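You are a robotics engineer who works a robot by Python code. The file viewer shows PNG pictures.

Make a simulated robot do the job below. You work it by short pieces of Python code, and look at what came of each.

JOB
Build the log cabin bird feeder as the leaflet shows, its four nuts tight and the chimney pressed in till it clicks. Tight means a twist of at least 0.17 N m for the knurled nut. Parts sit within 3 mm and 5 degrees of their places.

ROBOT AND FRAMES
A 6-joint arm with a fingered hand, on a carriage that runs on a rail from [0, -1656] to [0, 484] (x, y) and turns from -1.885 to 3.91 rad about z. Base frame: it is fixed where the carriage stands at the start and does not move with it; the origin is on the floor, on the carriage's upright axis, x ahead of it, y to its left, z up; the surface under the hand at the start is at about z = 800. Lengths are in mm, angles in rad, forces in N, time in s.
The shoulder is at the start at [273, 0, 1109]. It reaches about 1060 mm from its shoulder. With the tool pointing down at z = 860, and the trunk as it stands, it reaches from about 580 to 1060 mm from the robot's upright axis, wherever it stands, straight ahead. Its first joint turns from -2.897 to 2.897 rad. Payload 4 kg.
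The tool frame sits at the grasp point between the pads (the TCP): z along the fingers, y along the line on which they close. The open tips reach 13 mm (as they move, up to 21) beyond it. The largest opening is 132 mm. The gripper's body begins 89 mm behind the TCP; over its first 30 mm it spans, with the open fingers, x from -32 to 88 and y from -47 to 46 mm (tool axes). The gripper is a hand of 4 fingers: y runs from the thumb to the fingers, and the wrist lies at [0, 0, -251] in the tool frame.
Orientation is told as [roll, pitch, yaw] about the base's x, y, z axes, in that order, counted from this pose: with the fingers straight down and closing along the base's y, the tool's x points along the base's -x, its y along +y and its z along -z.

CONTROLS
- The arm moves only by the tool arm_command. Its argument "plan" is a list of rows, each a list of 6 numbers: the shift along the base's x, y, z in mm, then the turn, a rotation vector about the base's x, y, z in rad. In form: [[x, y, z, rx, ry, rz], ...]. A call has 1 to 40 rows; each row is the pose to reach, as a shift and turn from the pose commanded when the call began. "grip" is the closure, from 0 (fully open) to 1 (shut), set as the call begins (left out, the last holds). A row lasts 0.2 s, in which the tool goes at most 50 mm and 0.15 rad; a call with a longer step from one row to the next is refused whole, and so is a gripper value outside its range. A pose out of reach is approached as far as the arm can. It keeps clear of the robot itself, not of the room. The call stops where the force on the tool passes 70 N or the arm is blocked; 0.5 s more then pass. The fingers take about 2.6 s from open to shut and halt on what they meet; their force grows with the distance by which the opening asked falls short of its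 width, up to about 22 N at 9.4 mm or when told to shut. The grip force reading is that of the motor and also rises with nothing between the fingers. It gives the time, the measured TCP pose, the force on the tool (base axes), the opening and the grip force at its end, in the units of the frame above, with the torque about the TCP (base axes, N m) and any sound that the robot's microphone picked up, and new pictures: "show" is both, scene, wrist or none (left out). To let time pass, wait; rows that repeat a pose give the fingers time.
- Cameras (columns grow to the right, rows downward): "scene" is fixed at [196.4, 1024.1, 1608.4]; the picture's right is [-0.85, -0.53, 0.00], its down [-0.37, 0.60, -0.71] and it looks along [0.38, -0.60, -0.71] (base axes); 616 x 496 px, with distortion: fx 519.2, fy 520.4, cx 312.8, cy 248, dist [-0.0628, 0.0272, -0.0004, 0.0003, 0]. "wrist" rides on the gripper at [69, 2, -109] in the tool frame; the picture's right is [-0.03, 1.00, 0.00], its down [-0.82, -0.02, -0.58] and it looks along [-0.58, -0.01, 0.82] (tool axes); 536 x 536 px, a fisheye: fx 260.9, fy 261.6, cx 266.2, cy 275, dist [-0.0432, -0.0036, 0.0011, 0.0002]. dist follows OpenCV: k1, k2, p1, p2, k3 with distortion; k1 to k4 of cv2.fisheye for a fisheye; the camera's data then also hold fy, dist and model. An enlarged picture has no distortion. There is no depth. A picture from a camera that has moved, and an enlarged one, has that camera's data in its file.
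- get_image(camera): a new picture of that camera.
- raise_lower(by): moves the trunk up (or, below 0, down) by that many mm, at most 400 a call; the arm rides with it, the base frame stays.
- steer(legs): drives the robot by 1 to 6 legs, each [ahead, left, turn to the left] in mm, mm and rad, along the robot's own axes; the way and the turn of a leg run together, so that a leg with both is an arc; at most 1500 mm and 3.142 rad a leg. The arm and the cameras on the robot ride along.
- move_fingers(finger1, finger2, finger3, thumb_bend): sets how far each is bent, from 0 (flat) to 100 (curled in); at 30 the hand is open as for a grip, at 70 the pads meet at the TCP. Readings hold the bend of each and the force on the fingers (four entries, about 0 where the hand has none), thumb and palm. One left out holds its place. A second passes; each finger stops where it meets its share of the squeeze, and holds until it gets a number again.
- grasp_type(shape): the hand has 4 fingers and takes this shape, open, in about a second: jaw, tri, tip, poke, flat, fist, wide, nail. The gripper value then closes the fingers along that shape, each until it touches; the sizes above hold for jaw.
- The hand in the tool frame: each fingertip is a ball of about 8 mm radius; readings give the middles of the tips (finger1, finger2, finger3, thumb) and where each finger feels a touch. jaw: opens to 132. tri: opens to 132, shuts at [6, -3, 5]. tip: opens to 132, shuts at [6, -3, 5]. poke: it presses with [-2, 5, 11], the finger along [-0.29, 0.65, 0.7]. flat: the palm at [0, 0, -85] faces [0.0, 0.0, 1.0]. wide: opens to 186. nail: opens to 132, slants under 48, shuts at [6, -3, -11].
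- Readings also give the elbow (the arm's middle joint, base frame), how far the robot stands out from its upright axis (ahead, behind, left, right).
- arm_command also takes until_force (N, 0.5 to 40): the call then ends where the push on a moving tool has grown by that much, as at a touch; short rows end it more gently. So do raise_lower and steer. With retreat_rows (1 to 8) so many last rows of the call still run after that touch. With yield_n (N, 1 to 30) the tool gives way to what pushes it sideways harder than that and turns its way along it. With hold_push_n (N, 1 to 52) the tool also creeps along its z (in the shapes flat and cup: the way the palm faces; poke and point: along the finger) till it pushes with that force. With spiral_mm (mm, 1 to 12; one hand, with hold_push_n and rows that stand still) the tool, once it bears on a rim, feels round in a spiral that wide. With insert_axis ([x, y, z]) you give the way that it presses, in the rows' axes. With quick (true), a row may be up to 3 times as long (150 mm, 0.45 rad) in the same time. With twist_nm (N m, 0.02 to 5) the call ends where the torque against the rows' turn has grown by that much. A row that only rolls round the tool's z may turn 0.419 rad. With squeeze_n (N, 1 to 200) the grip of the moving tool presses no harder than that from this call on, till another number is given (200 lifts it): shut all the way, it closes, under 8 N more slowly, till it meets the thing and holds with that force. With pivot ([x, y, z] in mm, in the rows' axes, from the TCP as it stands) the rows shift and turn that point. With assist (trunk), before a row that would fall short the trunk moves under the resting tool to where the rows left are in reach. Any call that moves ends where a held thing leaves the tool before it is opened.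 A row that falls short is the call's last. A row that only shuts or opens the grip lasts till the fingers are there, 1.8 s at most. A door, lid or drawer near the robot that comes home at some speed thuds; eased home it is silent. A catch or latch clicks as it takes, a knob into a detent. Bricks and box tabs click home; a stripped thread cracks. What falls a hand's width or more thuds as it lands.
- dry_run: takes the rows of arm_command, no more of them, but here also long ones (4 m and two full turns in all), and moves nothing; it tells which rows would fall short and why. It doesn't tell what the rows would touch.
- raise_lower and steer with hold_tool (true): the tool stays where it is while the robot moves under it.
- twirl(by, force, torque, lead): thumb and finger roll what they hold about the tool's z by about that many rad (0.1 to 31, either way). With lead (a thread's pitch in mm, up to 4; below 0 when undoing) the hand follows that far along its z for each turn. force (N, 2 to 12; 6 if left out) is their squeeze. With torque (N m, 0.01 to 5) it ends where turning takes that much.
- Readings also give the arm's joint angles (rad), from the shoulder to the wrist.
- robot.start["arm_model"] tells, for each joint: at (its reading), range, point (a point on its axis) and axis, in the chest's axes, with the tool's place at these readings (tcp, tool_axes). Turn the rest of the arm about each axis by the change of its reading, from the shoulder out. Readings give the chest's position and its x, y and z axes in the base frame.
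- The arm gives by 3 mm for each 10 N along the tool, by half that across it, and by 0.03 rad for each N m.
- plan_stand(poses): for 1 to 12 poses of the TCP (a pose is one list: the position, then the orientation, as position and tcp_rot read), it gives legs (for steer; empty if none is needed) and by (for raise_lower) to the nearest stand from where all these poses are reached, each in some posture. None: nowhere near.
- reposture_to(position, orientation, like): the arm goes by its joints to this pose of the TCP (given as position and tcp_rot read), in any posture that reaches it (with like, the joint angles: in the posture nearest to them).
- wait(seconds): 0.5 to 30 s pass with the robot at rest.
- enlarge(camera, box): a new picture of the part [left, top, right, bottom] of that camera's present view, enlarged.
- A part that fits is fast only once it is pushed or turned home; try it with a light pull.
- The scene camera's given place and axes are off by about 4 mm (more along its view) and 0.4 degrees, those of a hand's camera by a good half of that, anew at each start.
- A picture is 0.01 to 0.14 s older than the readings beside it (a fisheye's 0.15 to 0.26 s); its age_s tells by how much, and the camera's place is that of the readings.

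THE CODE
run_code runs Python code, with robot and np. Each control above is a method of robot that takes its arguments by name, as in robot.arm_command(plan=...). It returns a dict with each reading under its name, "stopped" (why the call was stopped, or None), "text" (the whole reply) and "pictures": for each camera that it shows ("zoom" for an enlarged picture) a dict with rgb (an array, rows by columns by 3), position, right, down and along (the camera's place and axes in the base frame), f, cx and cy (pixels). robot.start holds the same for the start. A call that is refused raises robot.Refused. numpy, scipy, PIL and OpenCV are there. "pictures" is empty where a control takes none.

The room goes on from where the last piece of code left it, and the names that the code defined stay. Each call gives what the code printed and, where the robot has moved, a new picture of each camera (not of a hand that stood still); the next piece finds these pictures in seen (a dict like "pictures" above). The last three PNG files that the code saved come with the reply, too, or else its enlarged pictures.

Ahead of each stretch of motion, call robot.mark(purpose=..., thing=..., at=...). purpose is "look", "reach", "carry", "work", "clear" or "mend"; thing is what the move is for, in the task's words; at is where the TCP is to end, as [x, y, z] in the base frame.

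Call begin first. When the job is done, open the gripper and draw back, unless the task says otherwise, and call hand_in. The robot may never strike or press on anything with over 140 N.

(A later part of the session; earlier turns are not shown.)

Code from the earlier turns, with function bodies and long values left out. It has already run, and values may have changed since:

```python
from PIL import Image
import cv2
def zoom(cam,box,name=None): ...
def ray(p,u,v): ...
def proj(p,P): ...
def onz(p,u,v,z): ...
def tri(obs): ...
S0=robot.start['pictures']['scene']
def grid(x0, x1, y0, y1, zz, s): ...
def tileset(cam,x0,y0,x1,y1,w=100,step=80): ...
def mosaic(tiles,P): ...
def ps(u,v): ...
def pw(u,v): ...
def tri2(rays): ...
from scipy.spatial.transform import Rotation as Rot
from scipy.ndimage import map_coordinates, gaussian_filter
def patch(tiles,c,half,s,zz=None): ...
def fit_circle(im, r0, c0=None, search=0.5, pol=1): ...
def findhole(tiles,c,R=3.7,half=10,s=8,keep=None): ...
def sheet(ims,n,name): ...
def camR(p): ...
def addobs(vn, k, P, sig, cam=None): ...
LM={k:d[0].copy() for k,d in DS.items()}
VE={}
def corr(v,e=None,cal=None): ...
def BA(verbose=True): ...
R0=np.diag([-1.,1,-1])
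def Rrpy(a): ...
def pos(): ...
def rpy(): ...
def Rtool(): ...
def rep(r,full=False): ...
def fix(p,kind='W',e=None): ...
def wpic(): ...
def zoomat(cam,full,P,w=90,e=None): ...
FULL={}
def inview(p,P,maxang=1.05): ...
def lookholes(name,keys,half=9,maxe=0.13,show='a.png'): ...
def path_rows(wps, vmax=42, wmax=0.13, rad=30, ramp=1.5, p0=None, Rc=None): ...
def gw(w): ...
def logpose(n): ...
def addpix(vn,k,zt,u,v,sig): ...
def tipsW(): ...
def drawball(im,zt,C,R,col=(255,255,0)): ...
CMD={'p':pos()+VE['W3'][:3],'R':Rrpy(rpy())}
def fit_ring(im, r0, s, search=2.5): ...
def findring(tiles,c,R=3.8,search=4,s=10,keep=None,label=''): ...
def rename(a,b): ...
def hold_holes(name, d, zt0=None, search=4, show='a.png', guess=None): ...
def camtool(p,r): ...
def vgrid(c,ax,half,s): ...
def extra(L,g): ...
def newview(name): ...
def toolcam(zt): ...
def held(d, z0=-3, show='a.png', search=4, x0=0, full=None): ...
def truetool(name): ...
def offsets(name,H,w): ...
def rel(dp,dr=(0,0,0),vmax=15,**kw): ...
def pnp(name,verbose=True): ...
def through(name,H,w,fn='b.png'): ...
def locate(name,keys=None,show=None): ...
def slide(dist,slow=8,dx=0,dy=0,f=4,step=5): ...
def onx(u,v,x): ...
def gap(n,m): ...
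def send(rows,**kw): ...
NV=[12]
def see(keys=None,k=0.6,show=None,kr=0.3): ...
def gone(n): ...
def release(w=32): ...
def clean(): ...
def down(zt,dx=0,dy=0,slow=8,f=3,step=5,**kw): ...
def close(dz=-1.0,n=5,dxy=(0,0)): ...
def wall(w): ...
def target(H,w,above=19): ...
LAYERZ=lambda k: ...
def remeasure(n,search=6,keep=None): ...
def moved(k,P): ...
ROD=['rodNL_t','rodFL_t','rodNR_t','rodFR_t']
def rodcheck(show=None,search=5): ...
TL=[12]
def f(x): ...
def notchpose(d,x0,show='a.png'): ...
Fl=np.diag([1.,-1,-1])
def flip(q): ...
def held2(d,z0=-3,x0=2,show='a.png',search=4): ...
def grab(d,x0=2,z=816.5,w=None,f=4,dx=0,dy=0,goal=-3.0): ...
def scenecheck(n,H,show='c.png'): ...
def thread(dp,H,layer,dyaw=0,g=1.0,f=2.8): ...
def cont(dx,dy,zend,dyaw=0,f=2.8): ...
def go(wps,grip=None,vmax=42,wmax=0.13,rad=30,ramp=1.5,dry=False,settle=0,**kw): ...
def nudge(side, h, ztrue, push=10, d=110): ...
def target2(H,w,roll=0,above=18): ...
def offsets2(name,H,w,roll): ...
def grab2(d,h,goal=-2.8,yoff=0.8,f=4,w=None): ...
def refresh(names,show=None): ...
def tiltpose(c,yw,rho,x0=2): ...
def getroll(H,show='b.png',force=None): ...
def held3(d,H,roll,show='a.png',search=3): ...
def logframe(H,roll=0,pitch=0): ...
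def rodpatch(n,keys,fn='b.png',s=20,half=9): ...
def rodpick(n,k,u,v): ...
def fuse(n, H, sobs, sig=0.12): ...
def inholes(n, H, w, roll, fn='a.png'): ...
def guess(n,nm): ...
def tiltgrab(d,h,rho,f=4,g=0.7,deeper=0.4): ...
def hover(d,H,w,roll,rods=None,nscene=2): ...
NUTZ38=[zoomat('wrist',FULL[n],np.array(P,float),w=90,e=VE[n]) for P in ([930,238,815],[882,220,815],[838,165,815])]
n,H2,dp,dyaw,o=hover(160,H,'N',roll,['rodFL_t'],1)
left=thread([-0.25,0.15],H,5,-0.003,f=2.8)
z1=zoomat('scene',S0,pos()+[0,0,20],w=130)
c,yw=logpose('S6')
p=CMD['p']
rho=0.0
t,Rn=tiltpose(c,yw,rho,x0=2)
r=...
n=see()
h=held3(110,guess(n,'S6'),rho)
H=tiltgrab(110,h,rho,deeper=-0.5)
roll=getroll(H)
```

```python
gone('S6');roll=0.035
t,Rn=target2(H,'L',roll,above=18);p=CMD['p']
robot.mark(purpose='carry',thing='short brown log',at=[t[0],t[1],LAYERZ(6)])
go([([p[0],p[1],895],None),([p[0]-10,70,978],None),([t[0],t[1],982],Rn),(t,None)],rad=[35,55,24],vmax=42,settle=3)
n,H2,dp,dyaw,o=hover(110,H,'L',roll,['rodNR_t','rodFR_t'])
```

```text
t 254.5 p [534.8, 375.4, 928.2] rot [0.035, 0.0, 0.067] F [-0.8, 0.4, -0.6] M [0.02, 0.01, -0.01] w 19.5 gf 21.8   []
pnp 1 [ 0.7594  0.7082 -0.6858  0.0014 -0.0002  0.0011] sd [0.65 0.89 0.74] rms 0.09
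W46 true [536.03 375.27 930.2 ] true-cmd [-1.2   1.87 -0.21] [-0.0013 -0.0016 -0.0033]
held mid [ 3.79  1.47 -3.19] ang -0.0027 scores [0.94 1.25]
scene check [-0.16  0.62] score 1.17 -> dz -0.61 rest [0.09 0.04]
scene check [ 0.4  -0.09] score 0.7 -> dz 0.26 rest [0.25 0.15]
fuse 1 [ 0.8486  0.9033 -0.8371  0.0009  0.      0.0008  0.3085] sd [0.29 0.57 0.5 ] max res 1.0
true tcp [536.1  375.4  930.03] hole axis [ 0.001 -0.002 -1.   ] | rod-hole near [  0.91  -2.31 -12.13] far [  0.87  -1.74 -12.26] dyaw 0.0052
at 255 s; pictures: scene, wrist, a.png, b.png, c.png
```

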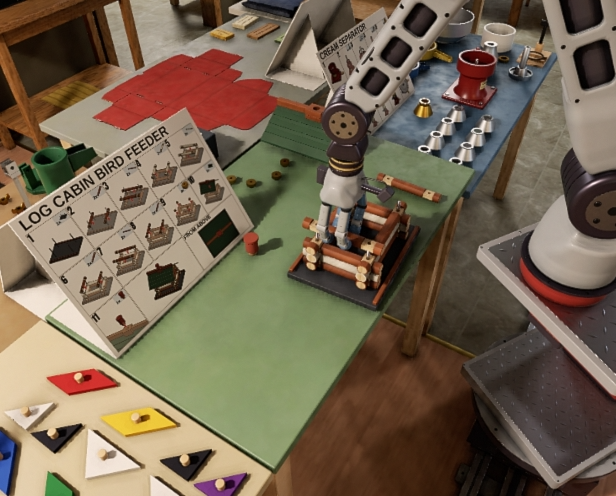

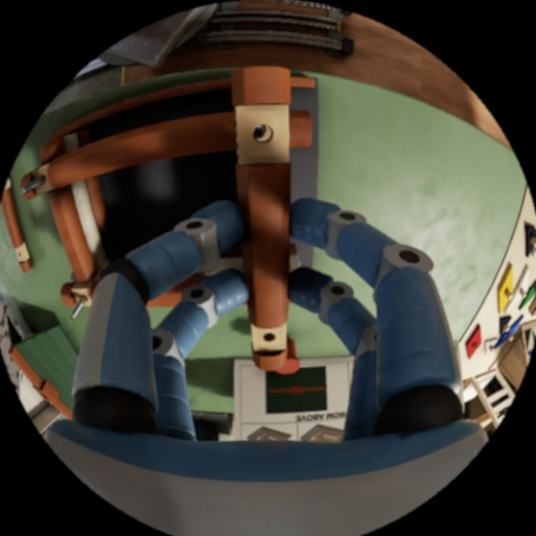

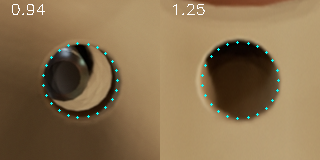

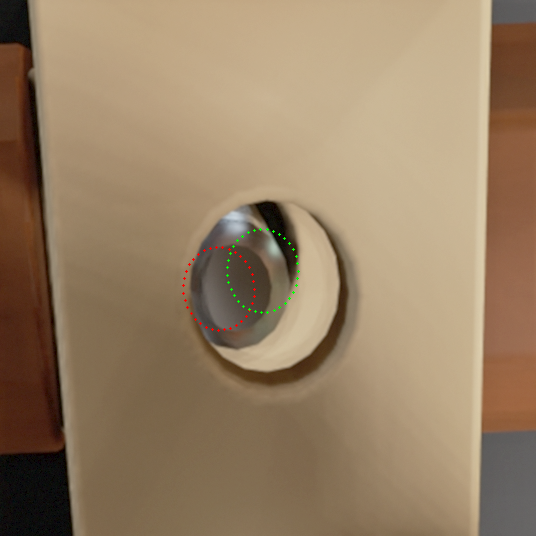

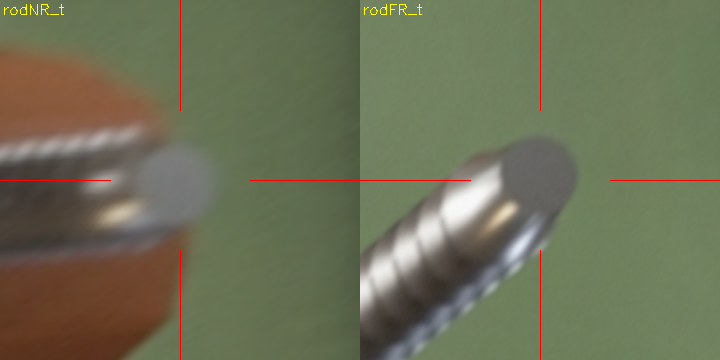

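```python
H=H2;left=thread([0.4,-0.9],H,6,0.004,f=3.0)
z1=zoomat('scene',S0,pos()+[0,0,20],w=130);Image.fromarray(z1['rgb']).save('b.png')
if left>2: n=see(k=0.3);fuse(n,H,[]);dp,dyaw,dn=offsets2(n,H,'L',roll);inholes(n,H,'L',roll)
```

```text
t 258.0 p [536.6, 373.5, 898.1] rot [0.033, 0.002, 0.077] F [0.3, -0.8, 0.8] M [0.01, 0.04, -0.01] w 19.4 gf 22.5 STOP stopped in row 14: the force on the tool changed by as much as was asked; the commanded pose now lies on the row's line, as far along as the tool got []
left to go 0.6 [20.6, 18.8, 18.4, 0.0, 21.1, 0.0]
at 258 s; pictures: scene, wrist, b.png
```

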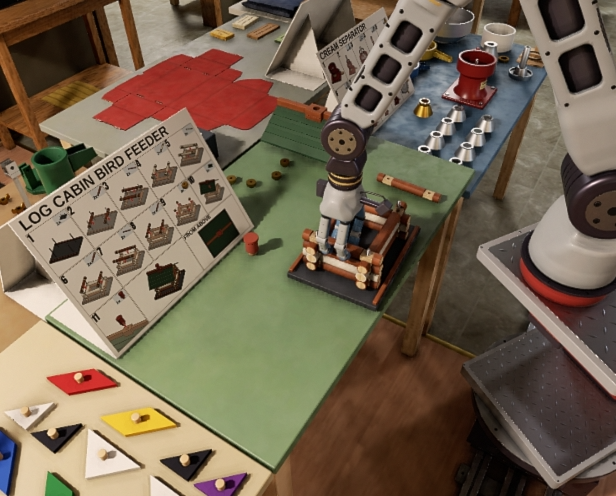

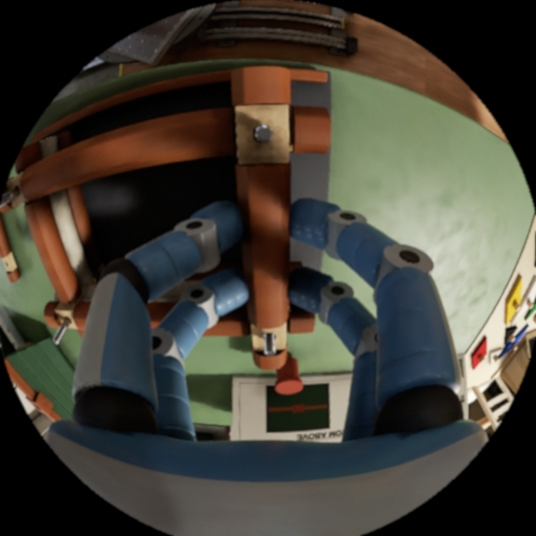

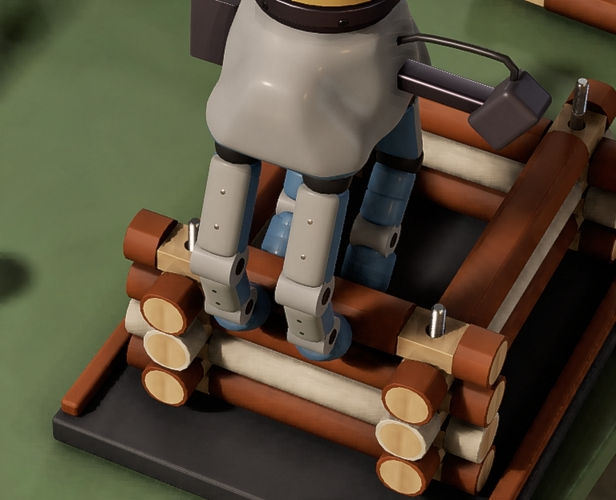

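```python
robot.mark(purpose='clear',thing='short brown log',at=[537,374,950])
release(29)
c,yw=logpose('S3');p=CMD['p'];rho=0.0
t,Rn=tiltpose(c,yw,rho,x0=2)
robot.mark(purpose='reach',thing='short brown log',at=t.tolist())
r=go([([p[0],p[1],952],None),([p[0],140,950],Rn),(t+[0,0,85],Rn),(t+[0,0,22],None)],rad=[20,45,32],settle=3);print(r['fingertips'])
n=see();h=held3(110,guess(n,'S3'),rho);TL[0]=8;rodcheck()
H=tiltgrab(110,h,rho,deeper=-0.5);roll=getroll(H)
```

```text
t 259.7 p [536.6, 373.5, 897.9] rot [0.033, 0.001, 0.077] F [-0.4, 0.1, 0.7] M [0.02, -0.02, 0.02] w 29.2 gf 0.1   []
t 263.0 p [537.7, 31.5, 835.6] rot [0.004, 0.002, 0.005] F [0.0, 0.0, 0.6] M [0.02, -0.01, 0.03] w 29.6 gf 0.1   []
[[18.6, 22.9, 5.1], [-18.0, 22.2, 5.3], [-18.8, -21.5, 4.7], [18.4, -22.5, 5.0]]
pnp 2 [ 1.6149 -0.9957 -0.5644 -0.0003 -0.0002 -0.001 ] sd [0.21 0.21 0.26] rms 0.21
W47 true [539.57  31.17 838.03] true-cmd [ 0.84 -0.13 -0.87] [0.0032 0.0014 0.0042]
held mid [ 2.77  0.93 18.28] ang 0.0037 scores [1.39 1.04]
rods {'NL': ([-0.2, 0.2], 0.95), 'FL': ([-0.1, 0.1], 0.98), 'NR': ([-0.9, 2.6], 0.81), 'FR': ([-0.2, 0.2], 0.98)}
lat [-0.    0.11  0.  ] dist 20.5
t 265.0 p [538.6, 31.5, 814.8] rot [0.004, 0.002, 0.005] F [-0.2, -0.2, 0.8] M [0.0, -0.02, 0.01] w 29.6 gf 0.0   []
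[[18.6, 22.9, 5.1], [-18.0, 22.2, 5.3], [-18.8, -21.5, 4.7], [18.4, -22.5, 5.0]] None
held mid [ 2.73  1.02 -1.82] ang 0.0031 scores [1.3  1.08]
t 266.6 p [538.7, 31.4, 815.2] rot [0.004, 0.002, 0.005] F [0.1, 0.2, -0.7] M [-0.02, 0.0, 0.02] w 19.1 gf 22.0   []
[[18.1, 16.0, 4.4], [-17.7, 15.8, 5.5], [-18.0, -15.9, 5.2], [18.3, -16.6, 3.9]] [19.7, 19.9, 19.6, 0.0, 20.1, 0.0] [[17.7, 11.3, 4.1], [-18.1, 11.5, 4.8], [-17.6, -11.1, 5.1], [18.5, -11.4, 3.8]]
held mid [ 2.55  1.52 -3.15] ang -0.0017 scores [1.19 1.06]
roll 0.015
at 267 s; pictures: scene, wrist, a.png, b.png
```

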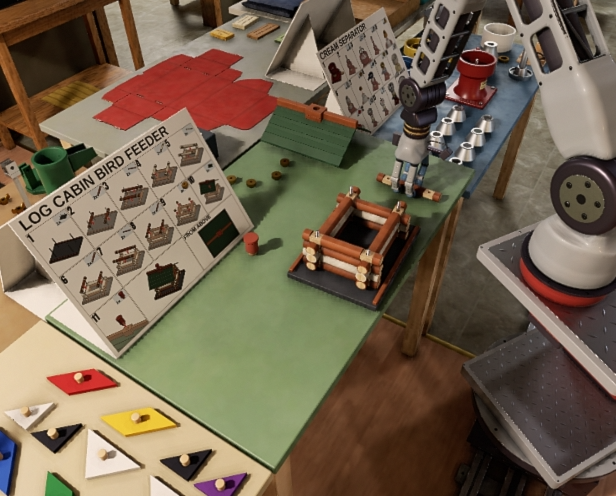

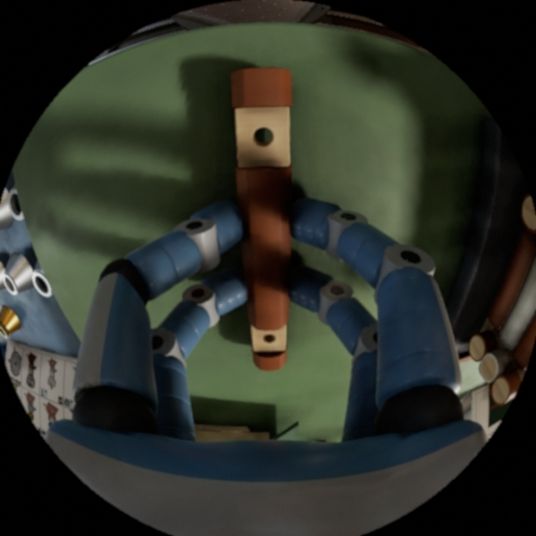

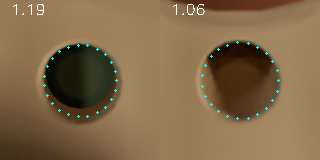

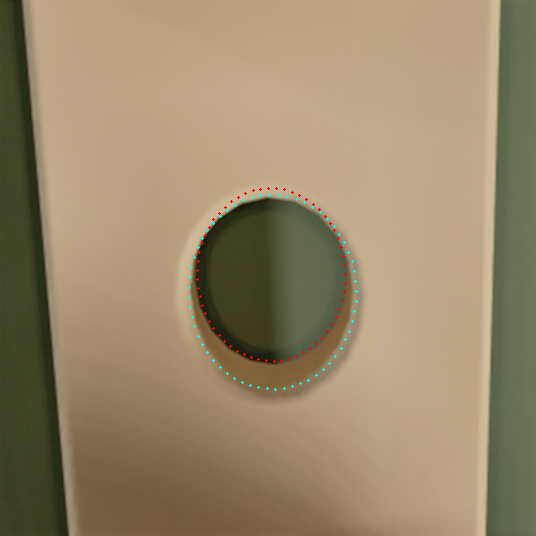

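```python
gone('S3');roll=0.015
t,Rn=target2(H,'R',roll,above=18);p=CMD['p']
robot.mark(purpose='carry',thing='short brown log',at=[t[0],t[1],LAYERZ(6)])
go([([p[0],p[1],930],None),([p[0]+2,95,980],None),([t[0],t[1],980],Rn),(t,None)],rad=[35,35,24],vmax=40,settle=3)
n,H2,dp,dyaw,o=hover(110,H,'R',roll,['rodNL_t'])
```

```text
t 269.5 p [547.4, 214.2, 929.6] rot [0.018, 0.003, 0.075] F [-0.5, -0.6, -0.5] M [0.0, 0.0, 0.03] w 19.1 gf 21.6   []
no landmarks
W48 true [546.95 214.18 930.78] true-cmd [-0.92  0.41  0.43] [0.0023 0.0016 0.0015]
held mid [ 2.47  1.44 -3.12] ang -0.001 scores [0.95 1.18]
scene check [ 0.88 -0.76] score 1.07 -> dz 0.8 rest [0.53 0.19]
scene check [0.16 0.79] score 1.06 -> dz -0.48 rest [0.45 0.23]
fuse 0 [ 0.558  -0.1238 -0.1256  0.0001  0.0009  0.     -0.5255] sd [0.29 0.49 0.43] max res 1.4
true tcp [547.41 214.07 930.6 ] hole axis [-0.003  0.002 -1.   ] | rod-hole near [  0.38  -0.18 -12.84] far [  0.34  -0.27 -12.58] dyaw -0.0008
at 270 s; pictures: scene, wrist, a.png, b.png, c.png
```

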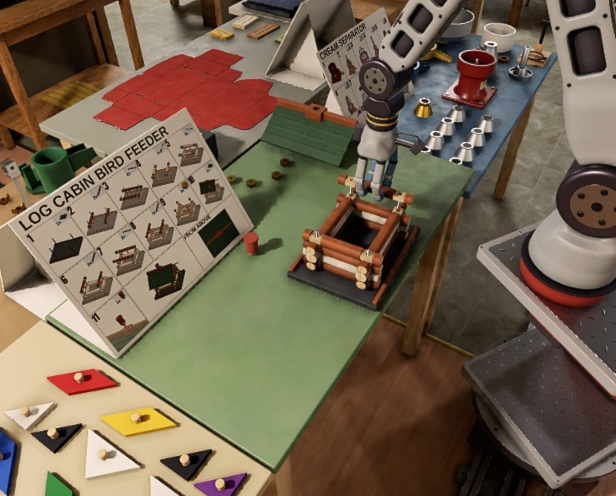

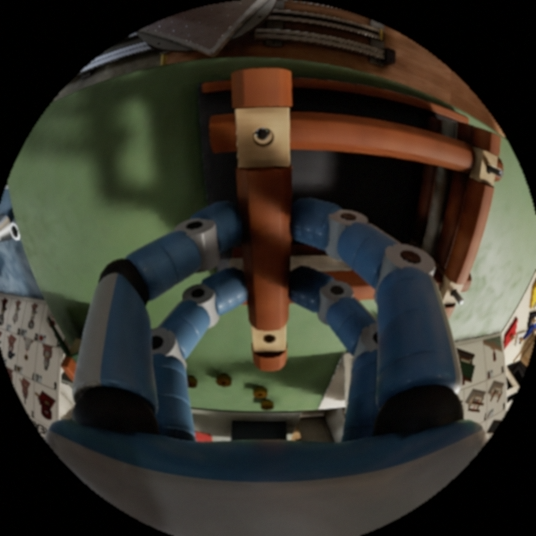

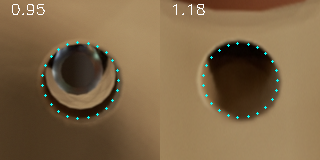

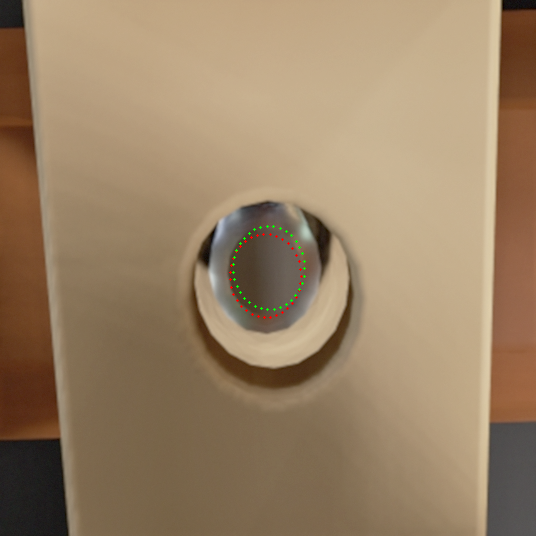

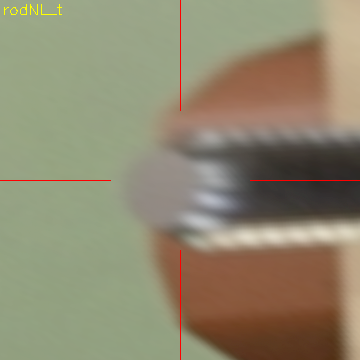

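```python
H=H2;left=thread([0.0,-0.1],H,6,0.0,f=3.0)
z1=zoomat('scene',S0,pos()+[0,0,20],w=130);Image.fromarray(z1['rgb']).save('b.png')
if left>2: n=see(k=0.3);fuse(n,H,[]);dp,dyaw,dn=offsets2(n,H,'R',roll);inholes(n,H,'R',roll)
else:
    ims=[]
    for P in ([930,238,815],[882,220,815],[838,165,815],[853,105,815]):
        ims.append(zoomat('scene',S0,np.array(P,float),w=36)['rgb'][:,58:558])
    sheet(ims+[t_['rgb'][18:518,18:518] for t_ in NUTZ38],4,'a.png')
```

```text
t 273.1 p [545.7, 213.9, 895.4] rot [0.018, 0.001, 0.075] F [0.4, -0.4, 1.2] M [-0.02, -0.11, 0.01] w 19.8 gf 22.0 STOP stopped in row 14: the force on the tool changed by as much as was asked; the commanded pose now lies on the row's line, as far along as the tool got []
left to go -2.2 [20.2, 21.1, 21.2, 0.0, 20.4, 0.0]
at 273 s; pictures: scene, wrist, b.png, a.png
```

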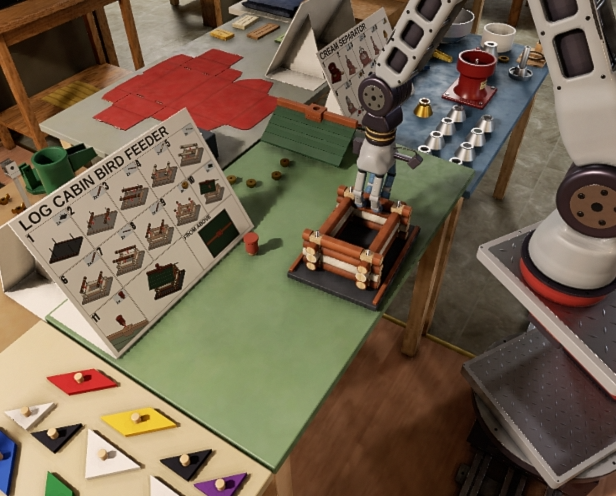

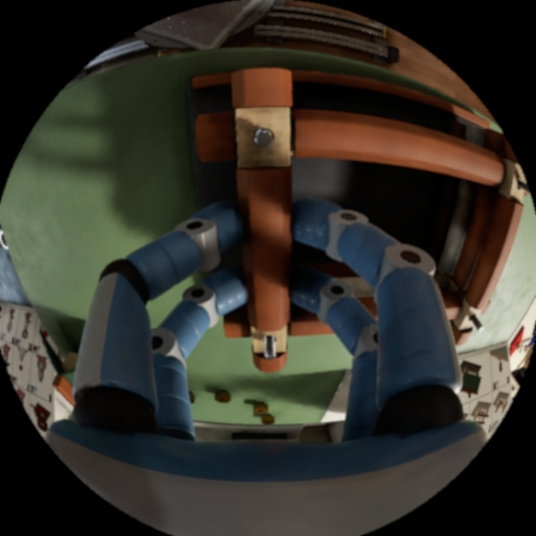

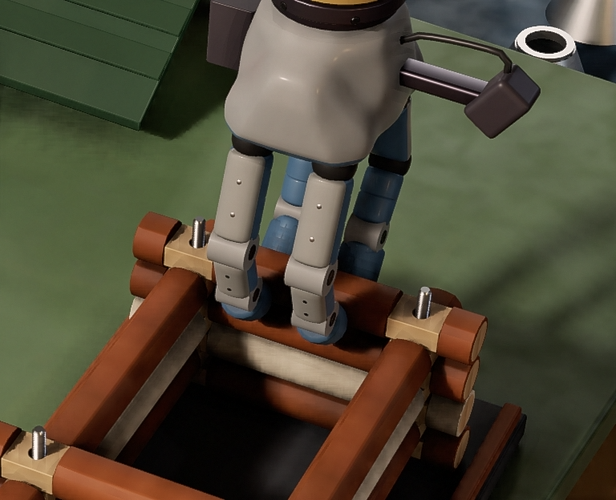

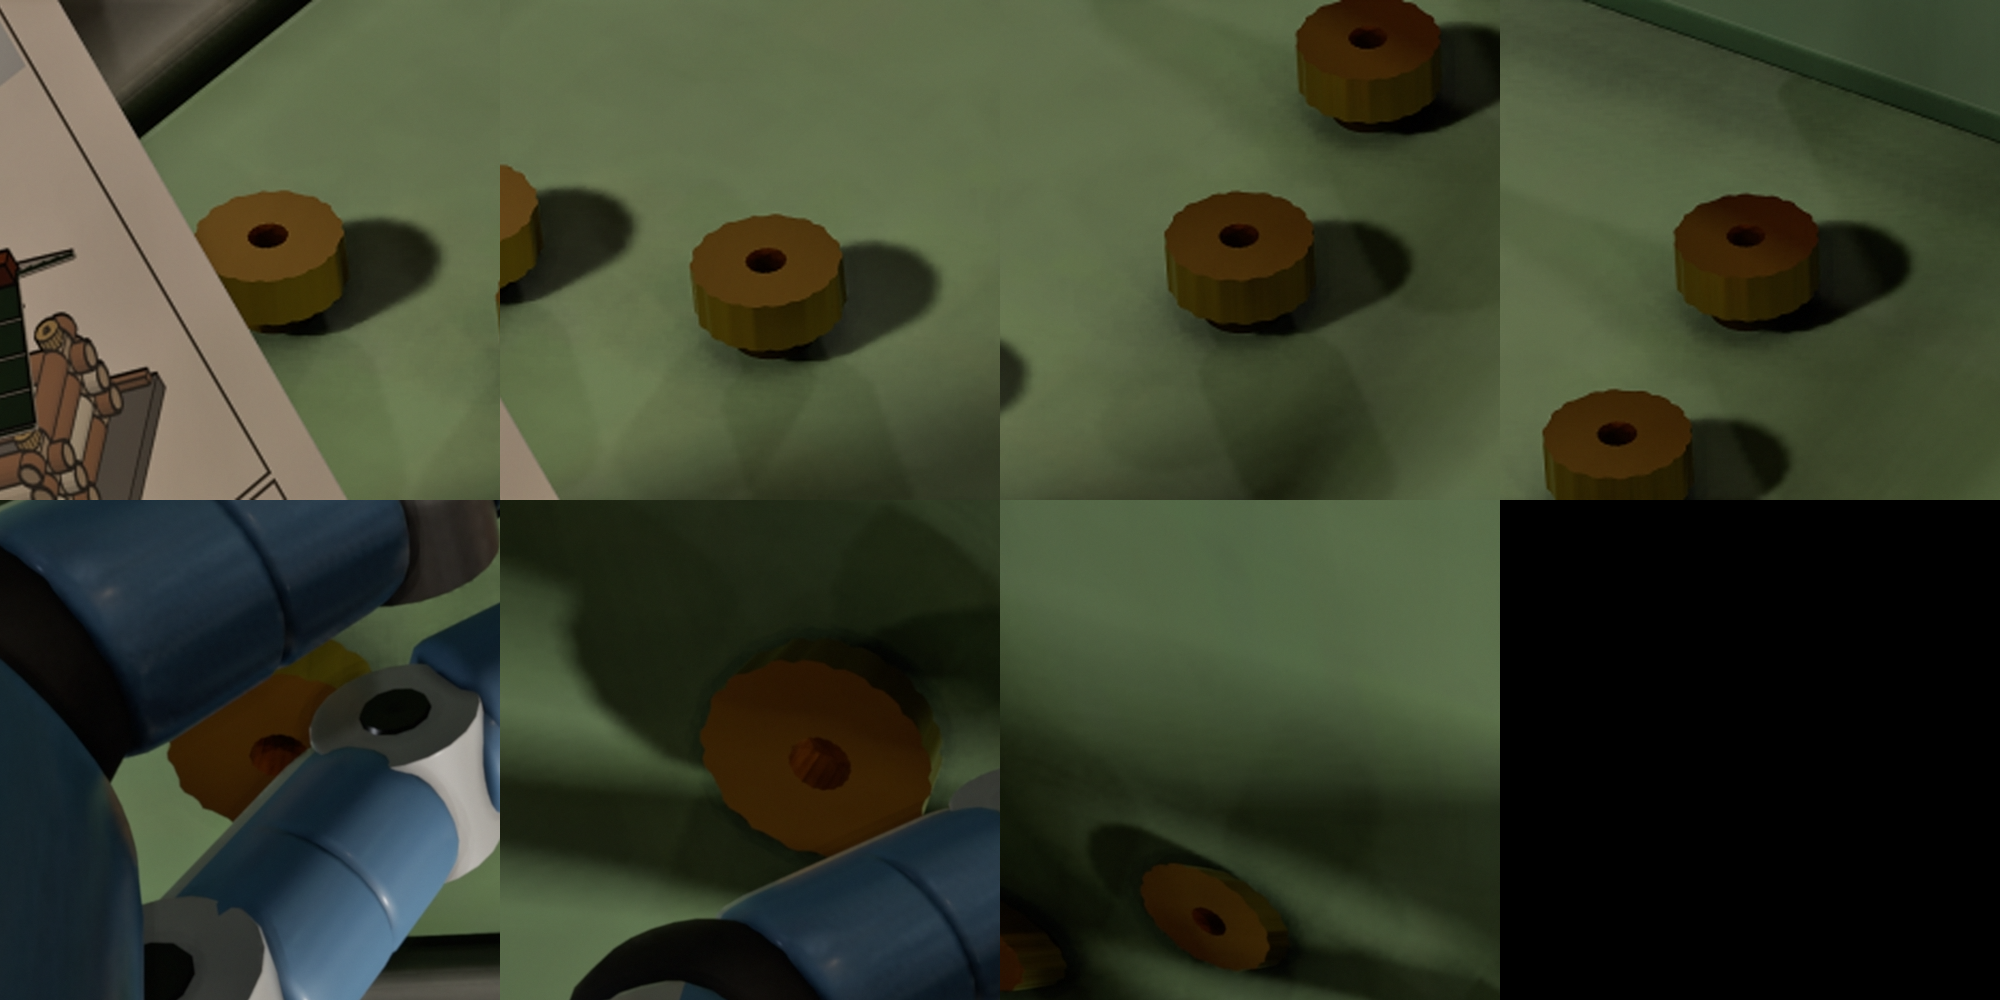

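```python
NS=[zoomat('scene',S0,np.array(P,float),w=36) for P in ([930,238,815],[882,220,815],[838,165,815],[853,105,815])]
suv=[(268+58,235),(766-500+58,260),(1239-1000+58,236),(1746-1500+58,236)]
for i,uv in [(1,(820-500+18,763-500+18)),(2,(1209-1000+18,921-500+18))]:
    print(tri([(NS[i],*suv[i]),(NUTZ38[i],*uv)]))
ims=[]
for k in ROD:
    c=LM[k].copy();c[2]=902.2;zt=zoomat('scene',S0,c,w=40);im=patch([zt],c,20,10);yw=wall('R')[1];ex=np.array([np.cos(yw),np.sin(yw)]);ey=np.array([-np.sin(yw),np.cos(yw)])
    for a in(-12,12):
        for b in(-10,10):
            q=a*ex+b*ey;cv2.circle(im,(int(200-q[1]*10),int(200-q[0]*10)),3,(0,255,255),1)
    cv2.putText(im,k,(2,14),0,0.5,(255,255,0),1);ims.append(im)
sheet(ims,4,'a.png')
```

```text
(array([877.28821562, 223.4384487 , 818.70948065]), [array([-0.3, -0. ]), array([-0.2, -0.3])])
(array([841.64124769, 164.56260345, 818.70011971]), [array([ 0.4, -0.4]), array([0.5, 0.2])])
at 273 s; pictures: a.png
```

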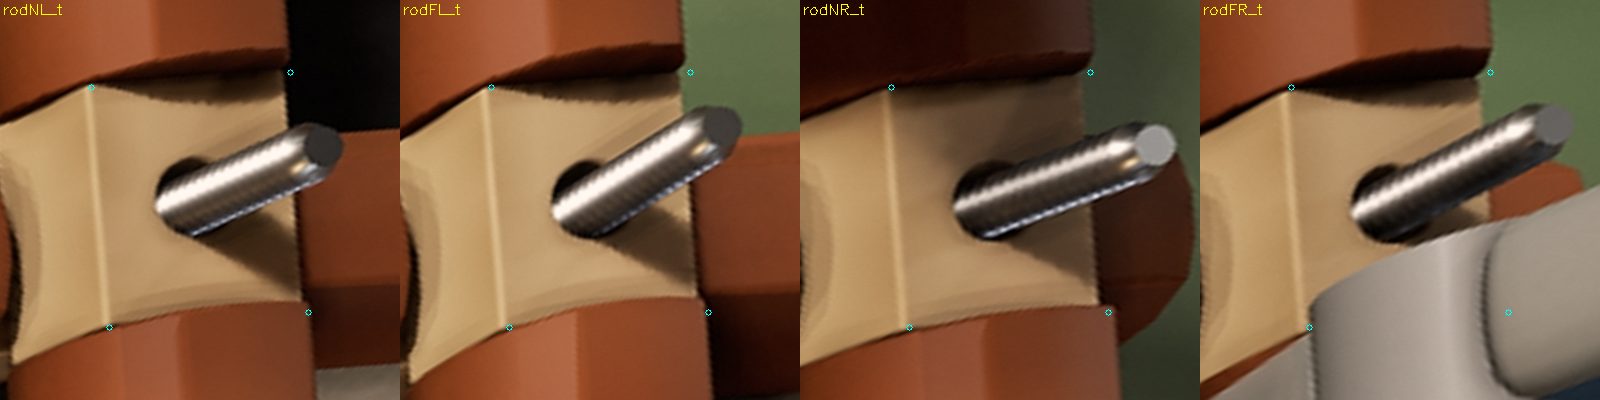

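```python
NUT=[onz(NS[i],*suv[i],818.7) for i in range(4)];print(np.round(NUT,1))
zt=zoomat('wrist',wpic(),LM['rodFR_t']-[0,0,6],w=30);Image.fromarray(zt['rgb']).save('a.png')
print([np.round(proj(zt,LM['rodFR_t']+[-3,0,-d]),1) for d in(2,12)])
robot.mark(purpose='clear',thing='short brown log',at=[546,214,950])
release(30)
p=CMD['p'];N0=NUT[2]
robot.mark(purpose='reach',thing='knurled nut',at=[N0[0],N0[1],819])
go([([p[0],p[1],955],None),([720,190,945],0.075),([N0[0],N0[1],875],0.075)],rad=[22,60])
r=rep(robot.grasp_type(shape='tip'),True)
z1=zoomat('scene',S0,pos()+[0,0,35],w=110);Image.fromarray(z1['rgb']).save('b.png')
```

```text
[[929.  237.8 818.7]
 [877.3 223.4 818.7]
 [841.6 164.7 818.7]
 [855.2 106.6 818.7]]
[array([277. , 286.2]), array([273.3, 174.3])]
t 274.6 p [545.6, 214.0, 895.2] rot [0.018, 0.003, 0.075] F [-0.7, 0.5, 0.4] M [-0.07, -0.03, 0.01] w 30.3 gf 0.0   []
t 277.3 p [838.9, 165.2, 874.1] rot [-0.001, 0.004, 0.074] F [-0.2, 0.0, -0.7] M [0.0, 0.02, 0.01] w 31.3 gf 0.0   []
time: 278.2
position: [838.7, 165.3, 874.3]
tcp_rot: [-0.001, 0.002, 0.074]
wrist_force: [0.3, 0.1, 0.8]
moment: [0.01, -0.02, 0.03]
grip_width: 124.7
grip_force: 0.0
shape: tip
bend: [31.0, 30.0, 31.0, 32.0]
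finger forces: [0.0, 0.1, 0.0, 0.0, 0.1, 0.0]
fingertips: [[18.1, 72.8, 6.4], [-17.9, 72.4, 6.6], [-18.0, -73.1, 4.9], [18.1, -73.6, 5.4]]
joint angles: [1.112, 0.972, 0.0, 1.229, -0.002, 0.942, -1.74]
elbow: [514.7, 196.0, 1313.6]
trunk travel left (down, up): [-425.0, 203.0]
robot x, y, heading: [-5.2, 2.5, 1.015]
stands out: [676.0, 1672.0, 487.0, 1104.0]
chest position: [143.9, 231.1, 1108.9]
chest axes: [[0.5269, 0.85, 0.0], [-0.85, 0.5269, 0.0], [0.0, 0.0, 1.0]]
at 278 s; pictures: scene, wrist, a.png, b.png
```

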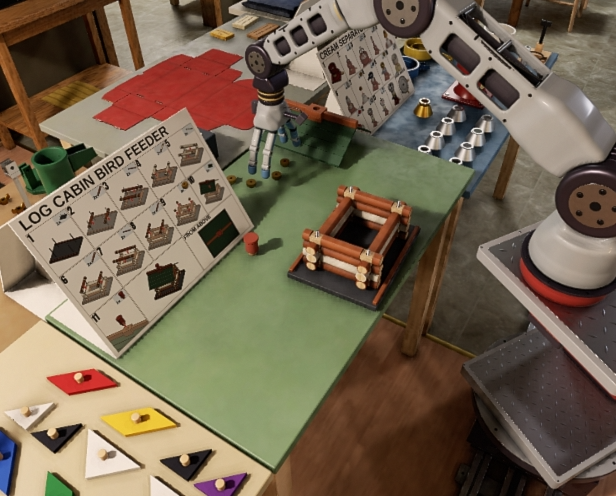

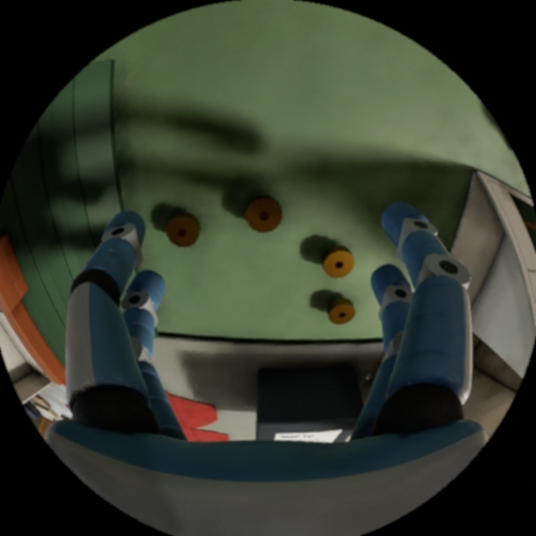

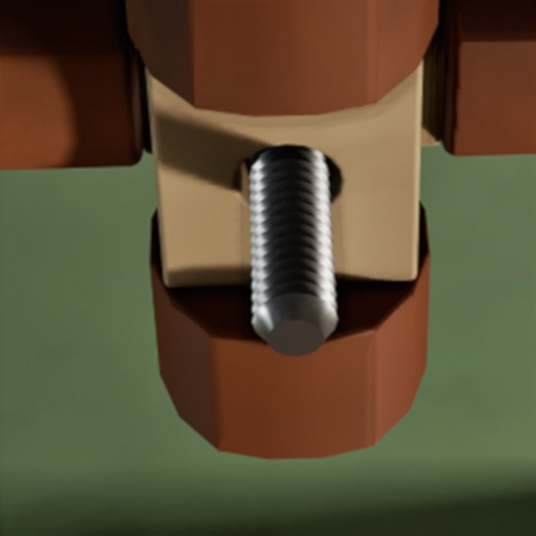

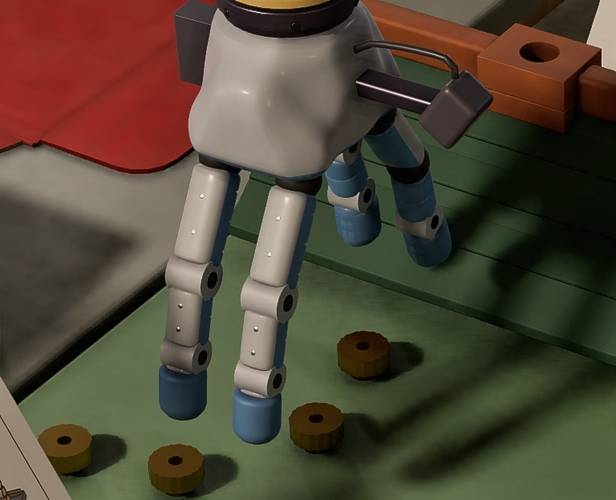

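```python
rows=[[0,0,-d,0,0,0] for d in np.linspace(0,24,11)[1:]]+[[0,0,-24,0,0,0]]*3
r=send(rows,grip=gw(34));print(r['text'])
z1=zoomat('scene',S0,pos()+[0,0,35],w=100);Image.fromarray(z1['rgb']).save('b.png')
```

```text
t 281.2 p [841.3, 164.2, 849.8] rot [-0.001, 0.004, 0.074] F [0.3, 1.0, -0.9] M [-0.01, 0.0, -0.01] w 33.7 gf 0.0   []
time: 281.2
position: [841.3, 164.2, 849.8]
tcp_rot: [-0.001, 0.004, 0.074]
wrist_force: [0.3, 1.0, -0.9]
mean force: [0.17, 0.13, -0.05]
moment: [-0.01, 0.0, -0.01]
grip_width: 33.7
grip_force: 0.0
shape: tip
bend: [60.0, 60.0, 60.0, 59.0]
finger forces: [0.1, 0.1, 0.0, 0.0, 0.0, 0.0]
fingertips: [[17.8, 24.5, 5.6], [-17.7, 23.7, 4.9], [-17.7, -23.9, 4.6], [17.8, -25.0, 5.0]]
joint angles: [1.112, 1.009, 0.0, 1.225, -0.002, 0.911, -1.742]
elbow: [522.3, 197.3, 1299.7]
joints allow a turn about the tool's z of: [4.712, -1.222]
trunk travel left (down, up): [-425.0, 203.0]
robot x, y, heading: [-5.2, 2.5, 1.015]
stands out: [676.0, 1672.0, 487.0, 1104.0]
chest position: [143.9, 231.1, 1108.8]
chest axes: [[0.5269, 0.8499, 0.0], [-0.8499, 0.5269, 0.0], [0.0, 0.0, 1.0]]
at 281 s; pictures: scene, wrist, b.png
```

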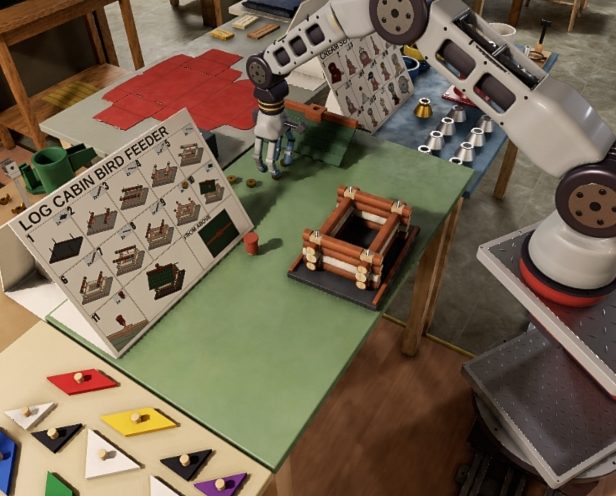

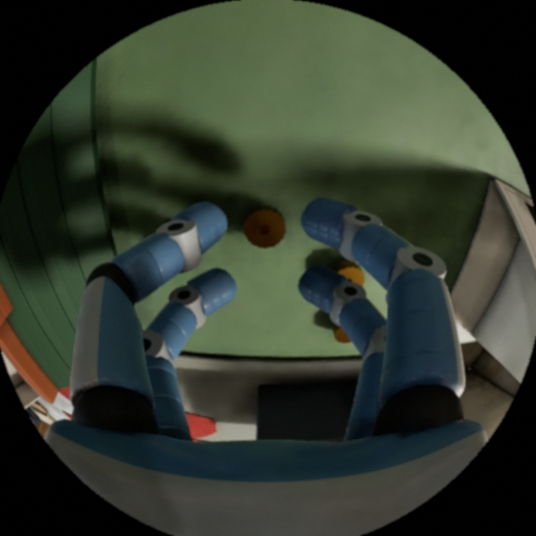

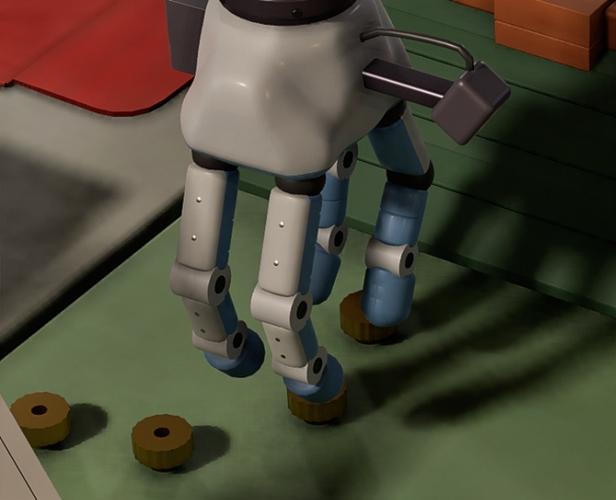

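```python
def nutholes(n,idx,fn='a.png',z=818.7):
    ims=[];out={}
    for i in idx:
        c=NUT[i].copy();zt=zoomat('wrist',FULL[n],c,w=70,e=VE.get(n));zt['rgb']=(255*(zt['rgb']/255.)**0.6).astype(np.uint8)
        P,r_,sc=findring([zt],c,R=3.0,search=4,keep=ims,label=str(i));out[i]=P;print(i,np.round(P-c,2),round(r_,2),round(sc,2))
        im=patch([zt],P,16,10);cv2.circle(im,(160,160),113,(0,255,255),1);ims.append(im)
        LM['nut%d'%i]=c
        if sc>0.6: addobs(n,'nut%d'%i,P,0.001,cam=zt)
    sheet(ims,4,fn);return out
def see2(fn,k=0.6):
    name='W%d'%NV[0];NV[0]+=1;newview(name);VE[name]=np.zeros(6);fn(name);fuse(name,None,[]);p,Rw=truetool(name)
    dp=p-CMD['p'];dr=Rot.from_matrix(Rw@R0.T@CMD['R'].T).as_rotvec()
    print(name,'true',np.round(p,2),'true-cmd',np.round(dp,2),np.round(dr,4))
    CMD['p']=CMD['p']+k*dp;CMD['R']=Rot.from_rotvec(0.3*dr).as_matrix()@CMD['R'];return name
n=see2(lambda nm:nutholes(nm,[2]))
p,Rw=truetool(n);print(Rw.T@(NUT[2]-p))
```

```text
2 [-1.67 -0.35  0.  ] 3.3 0.27
fuse 0 [ 0.896   0.1438  0.2484  0.      0.0007 -0.0003  0.    ] sd [0.84 0.64 0.65] max res 1.4
W49 true [841.7  164.16 851.05] true-cmd [ 0.07 -0.52  0.05] [-0.0013  0.0014 -0.0003]
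[-0.01901615  0.55999636 32.3509765 ]
at 281 s; pictures: a.png
```

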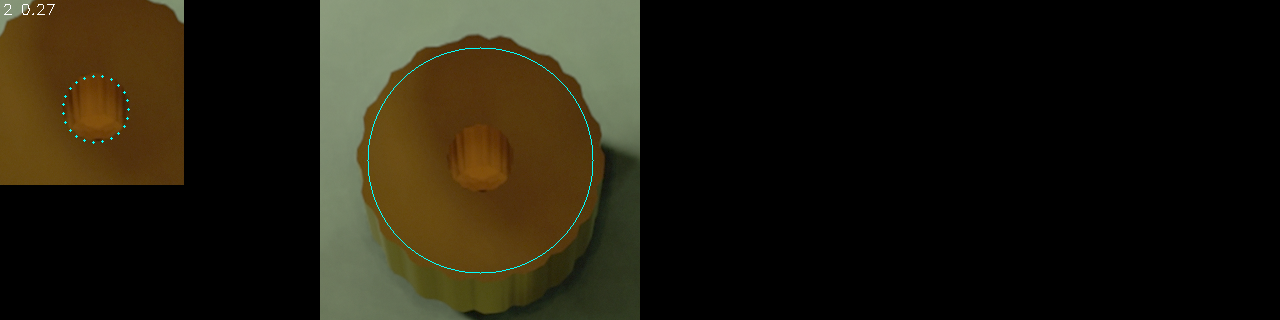

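```python
def nutfit(zt,c,T=None,keep=None,search=3):
    # top face of a nut: hole ring (colour edge either way) and far rim; zt, c in a z-up frame
    s=10;half=17;im=patch([zt],c,half,s);f=np.log(gaussian_filter(im.astype(float),(1.5,1.5,0))+8)
    gy,gx=np.gradient(f,axis=(0,1));an=np.linspace(0,2*np.pi,72,endpoint=False);ca,sa=np.cos(an),np.sin(an)
    def score(u,v,r,cap):
        U=u[...,None]+r*s*ca;V=v[...,None]+r*s*sa
        g=np.sqrt(sum((map_coordinates(gx[...,k],[V,U],order=1)*ca+map_coordinates(gy[...,k],[V,U],order=1)*sa)**2 for k in range(3)))*s
        return np.sqrt(np.minimum(g,cap)).mean(-1)
    u,v=np.meshgrid(half*s+np.arange(-search,search+.01,0.1)*s,half*s+np.arange(-search,search+.01,0.1)*s)
    sc=score(u,v,3.3,0.6);i=np.unravel_index(sc.argmax(),sc.shape);u0,v0=u[i],v[i]
    P=np.array([c[0]+half-v0/s,c[1]+half-u0/s,c[2]])
    if keep is not None:
        im=(255*(im/255.)**0.6).astype(np.uint8)
        for r in(3.3,12):
            for a in an[::2]: cv2.circle(im,(int(round(u0+r*s*np.cos(a))),int(round(v0+r*s*np.sin(a)))),1,(0,255,255),-1)
        keep.append(im)
    return P,sc[i]
def nutheld(g,fn='a.png',search=3):
    full=toolcam(wpic());g=np.array(g,float);u,v=proj(full,g);w=90;zt=toolcam(zoom('wrist',[int(u-w/2),int(v-w/2),int(u-w/2)+w,int(v-w/2)+w]));ims=[]
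    P,sc=nutfit(flip(zt),Fl@g,keep=ims,search=search);P=Fl@P;ims.append((255*(zt['rgb']/255.)**0.6).astype(np.uint8));sheet(ims,2,fn);print('nut top in tool',np.round(P,2),round(sc,2));return P
dist=32.0
r=send([[0,-0.3,-a,0,0,0] for a in list(np.linspace(0,dist-4,7)[1:])+[dist-2,dist-0.6,dist,dist,dist]],until_force=3);print(r['fingertips'],r.get('touch'))
Pn=nutheld([0.5,0.8,0.3])
assert np.linalg.norm(Pn[:2]-[0,1])<2.5
r=send([[0,0,0,0,0,0]]*7,grip=1.0,squeeze_n=6);print(r['text'])
Pn=nutheld([0.5,0.8,0.3],'b.png')
z1=zoomat('scene',S0,pos()+[0,0,5],w=50);Image.fromarray(z1['rgb']).save('c.png')
```

```text
t 283.6 p [841.5, 164.1, 819.2] rot [-0.001, 0.004, 0.074] F [0.7, 0.8, 0.9] M [-0.02, 0.01, 0.01] w 34.0 gf 0.1   []
[[17.8, 24.5, 5.6], [-17.7, 23.7, 4.9], [-17.7, -23.9, 4.6], [17.8, -25.0, 5.0]] None
nut top in tool [0.6 0.4 0.3] 0.72
t 286.4 p [841.5, 164.1, 819.2] rot [-0.001, 0.004, 0.074] F [0.1, 0.4, 0.5] M [0.01, 0.0, 0.02] w 0.0 gf 5.9   []
time: 286.4
position: [841.5, 164.1, 819.2]
tcp_rot: [-0.001, 0.004, 0.074]
wrist_force: [0.1, 0.4, 0.5]
mean force: [-0.01, 0.0, 0.12]
moment: [0.01, 0.0, 0.02]
grip_width: 0.0
grip_force: 5.9
shape: tip
bend: [71.0, 71.0, 70.0, 70.0]
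finger forces: [0.1, 0.0, 0.1, 0.0, 0.0, 0.0]
fingertips: [[17.4, 6.3, 5.2], [-18.1, 3.8, 4.6], [-18.5, -8.2, 4.8], [18.0, -5.9, 4.4]]
joint angles: [1.112, 1.056, 0.0, 1.22, -0.002, 0.869, -1.74]
elbow: [532.6, 193.6, 1283.9]
joints allow a turn about the tool's z of: [4.712, -1.222]
trunk travel left (down, up): [-425.0, 203.0]
robot x, y, heading: [-5.2, 2.5, 1.015]
stands out: [676.0, 1672.0, 487.0, 1104.0]
chest position: [143.9, 231.1, 1108.9]
chest axes: [[0.5269, 0.85, 0.0], [-0.85, 0.5269, 0.0], [0.0, 0.0, 1.0]]
nut top in tool [ 0.7 -0.4  0.3] 0.67
at 286 s; pictures: scene, wrist, a.png, b.png, c.png
```

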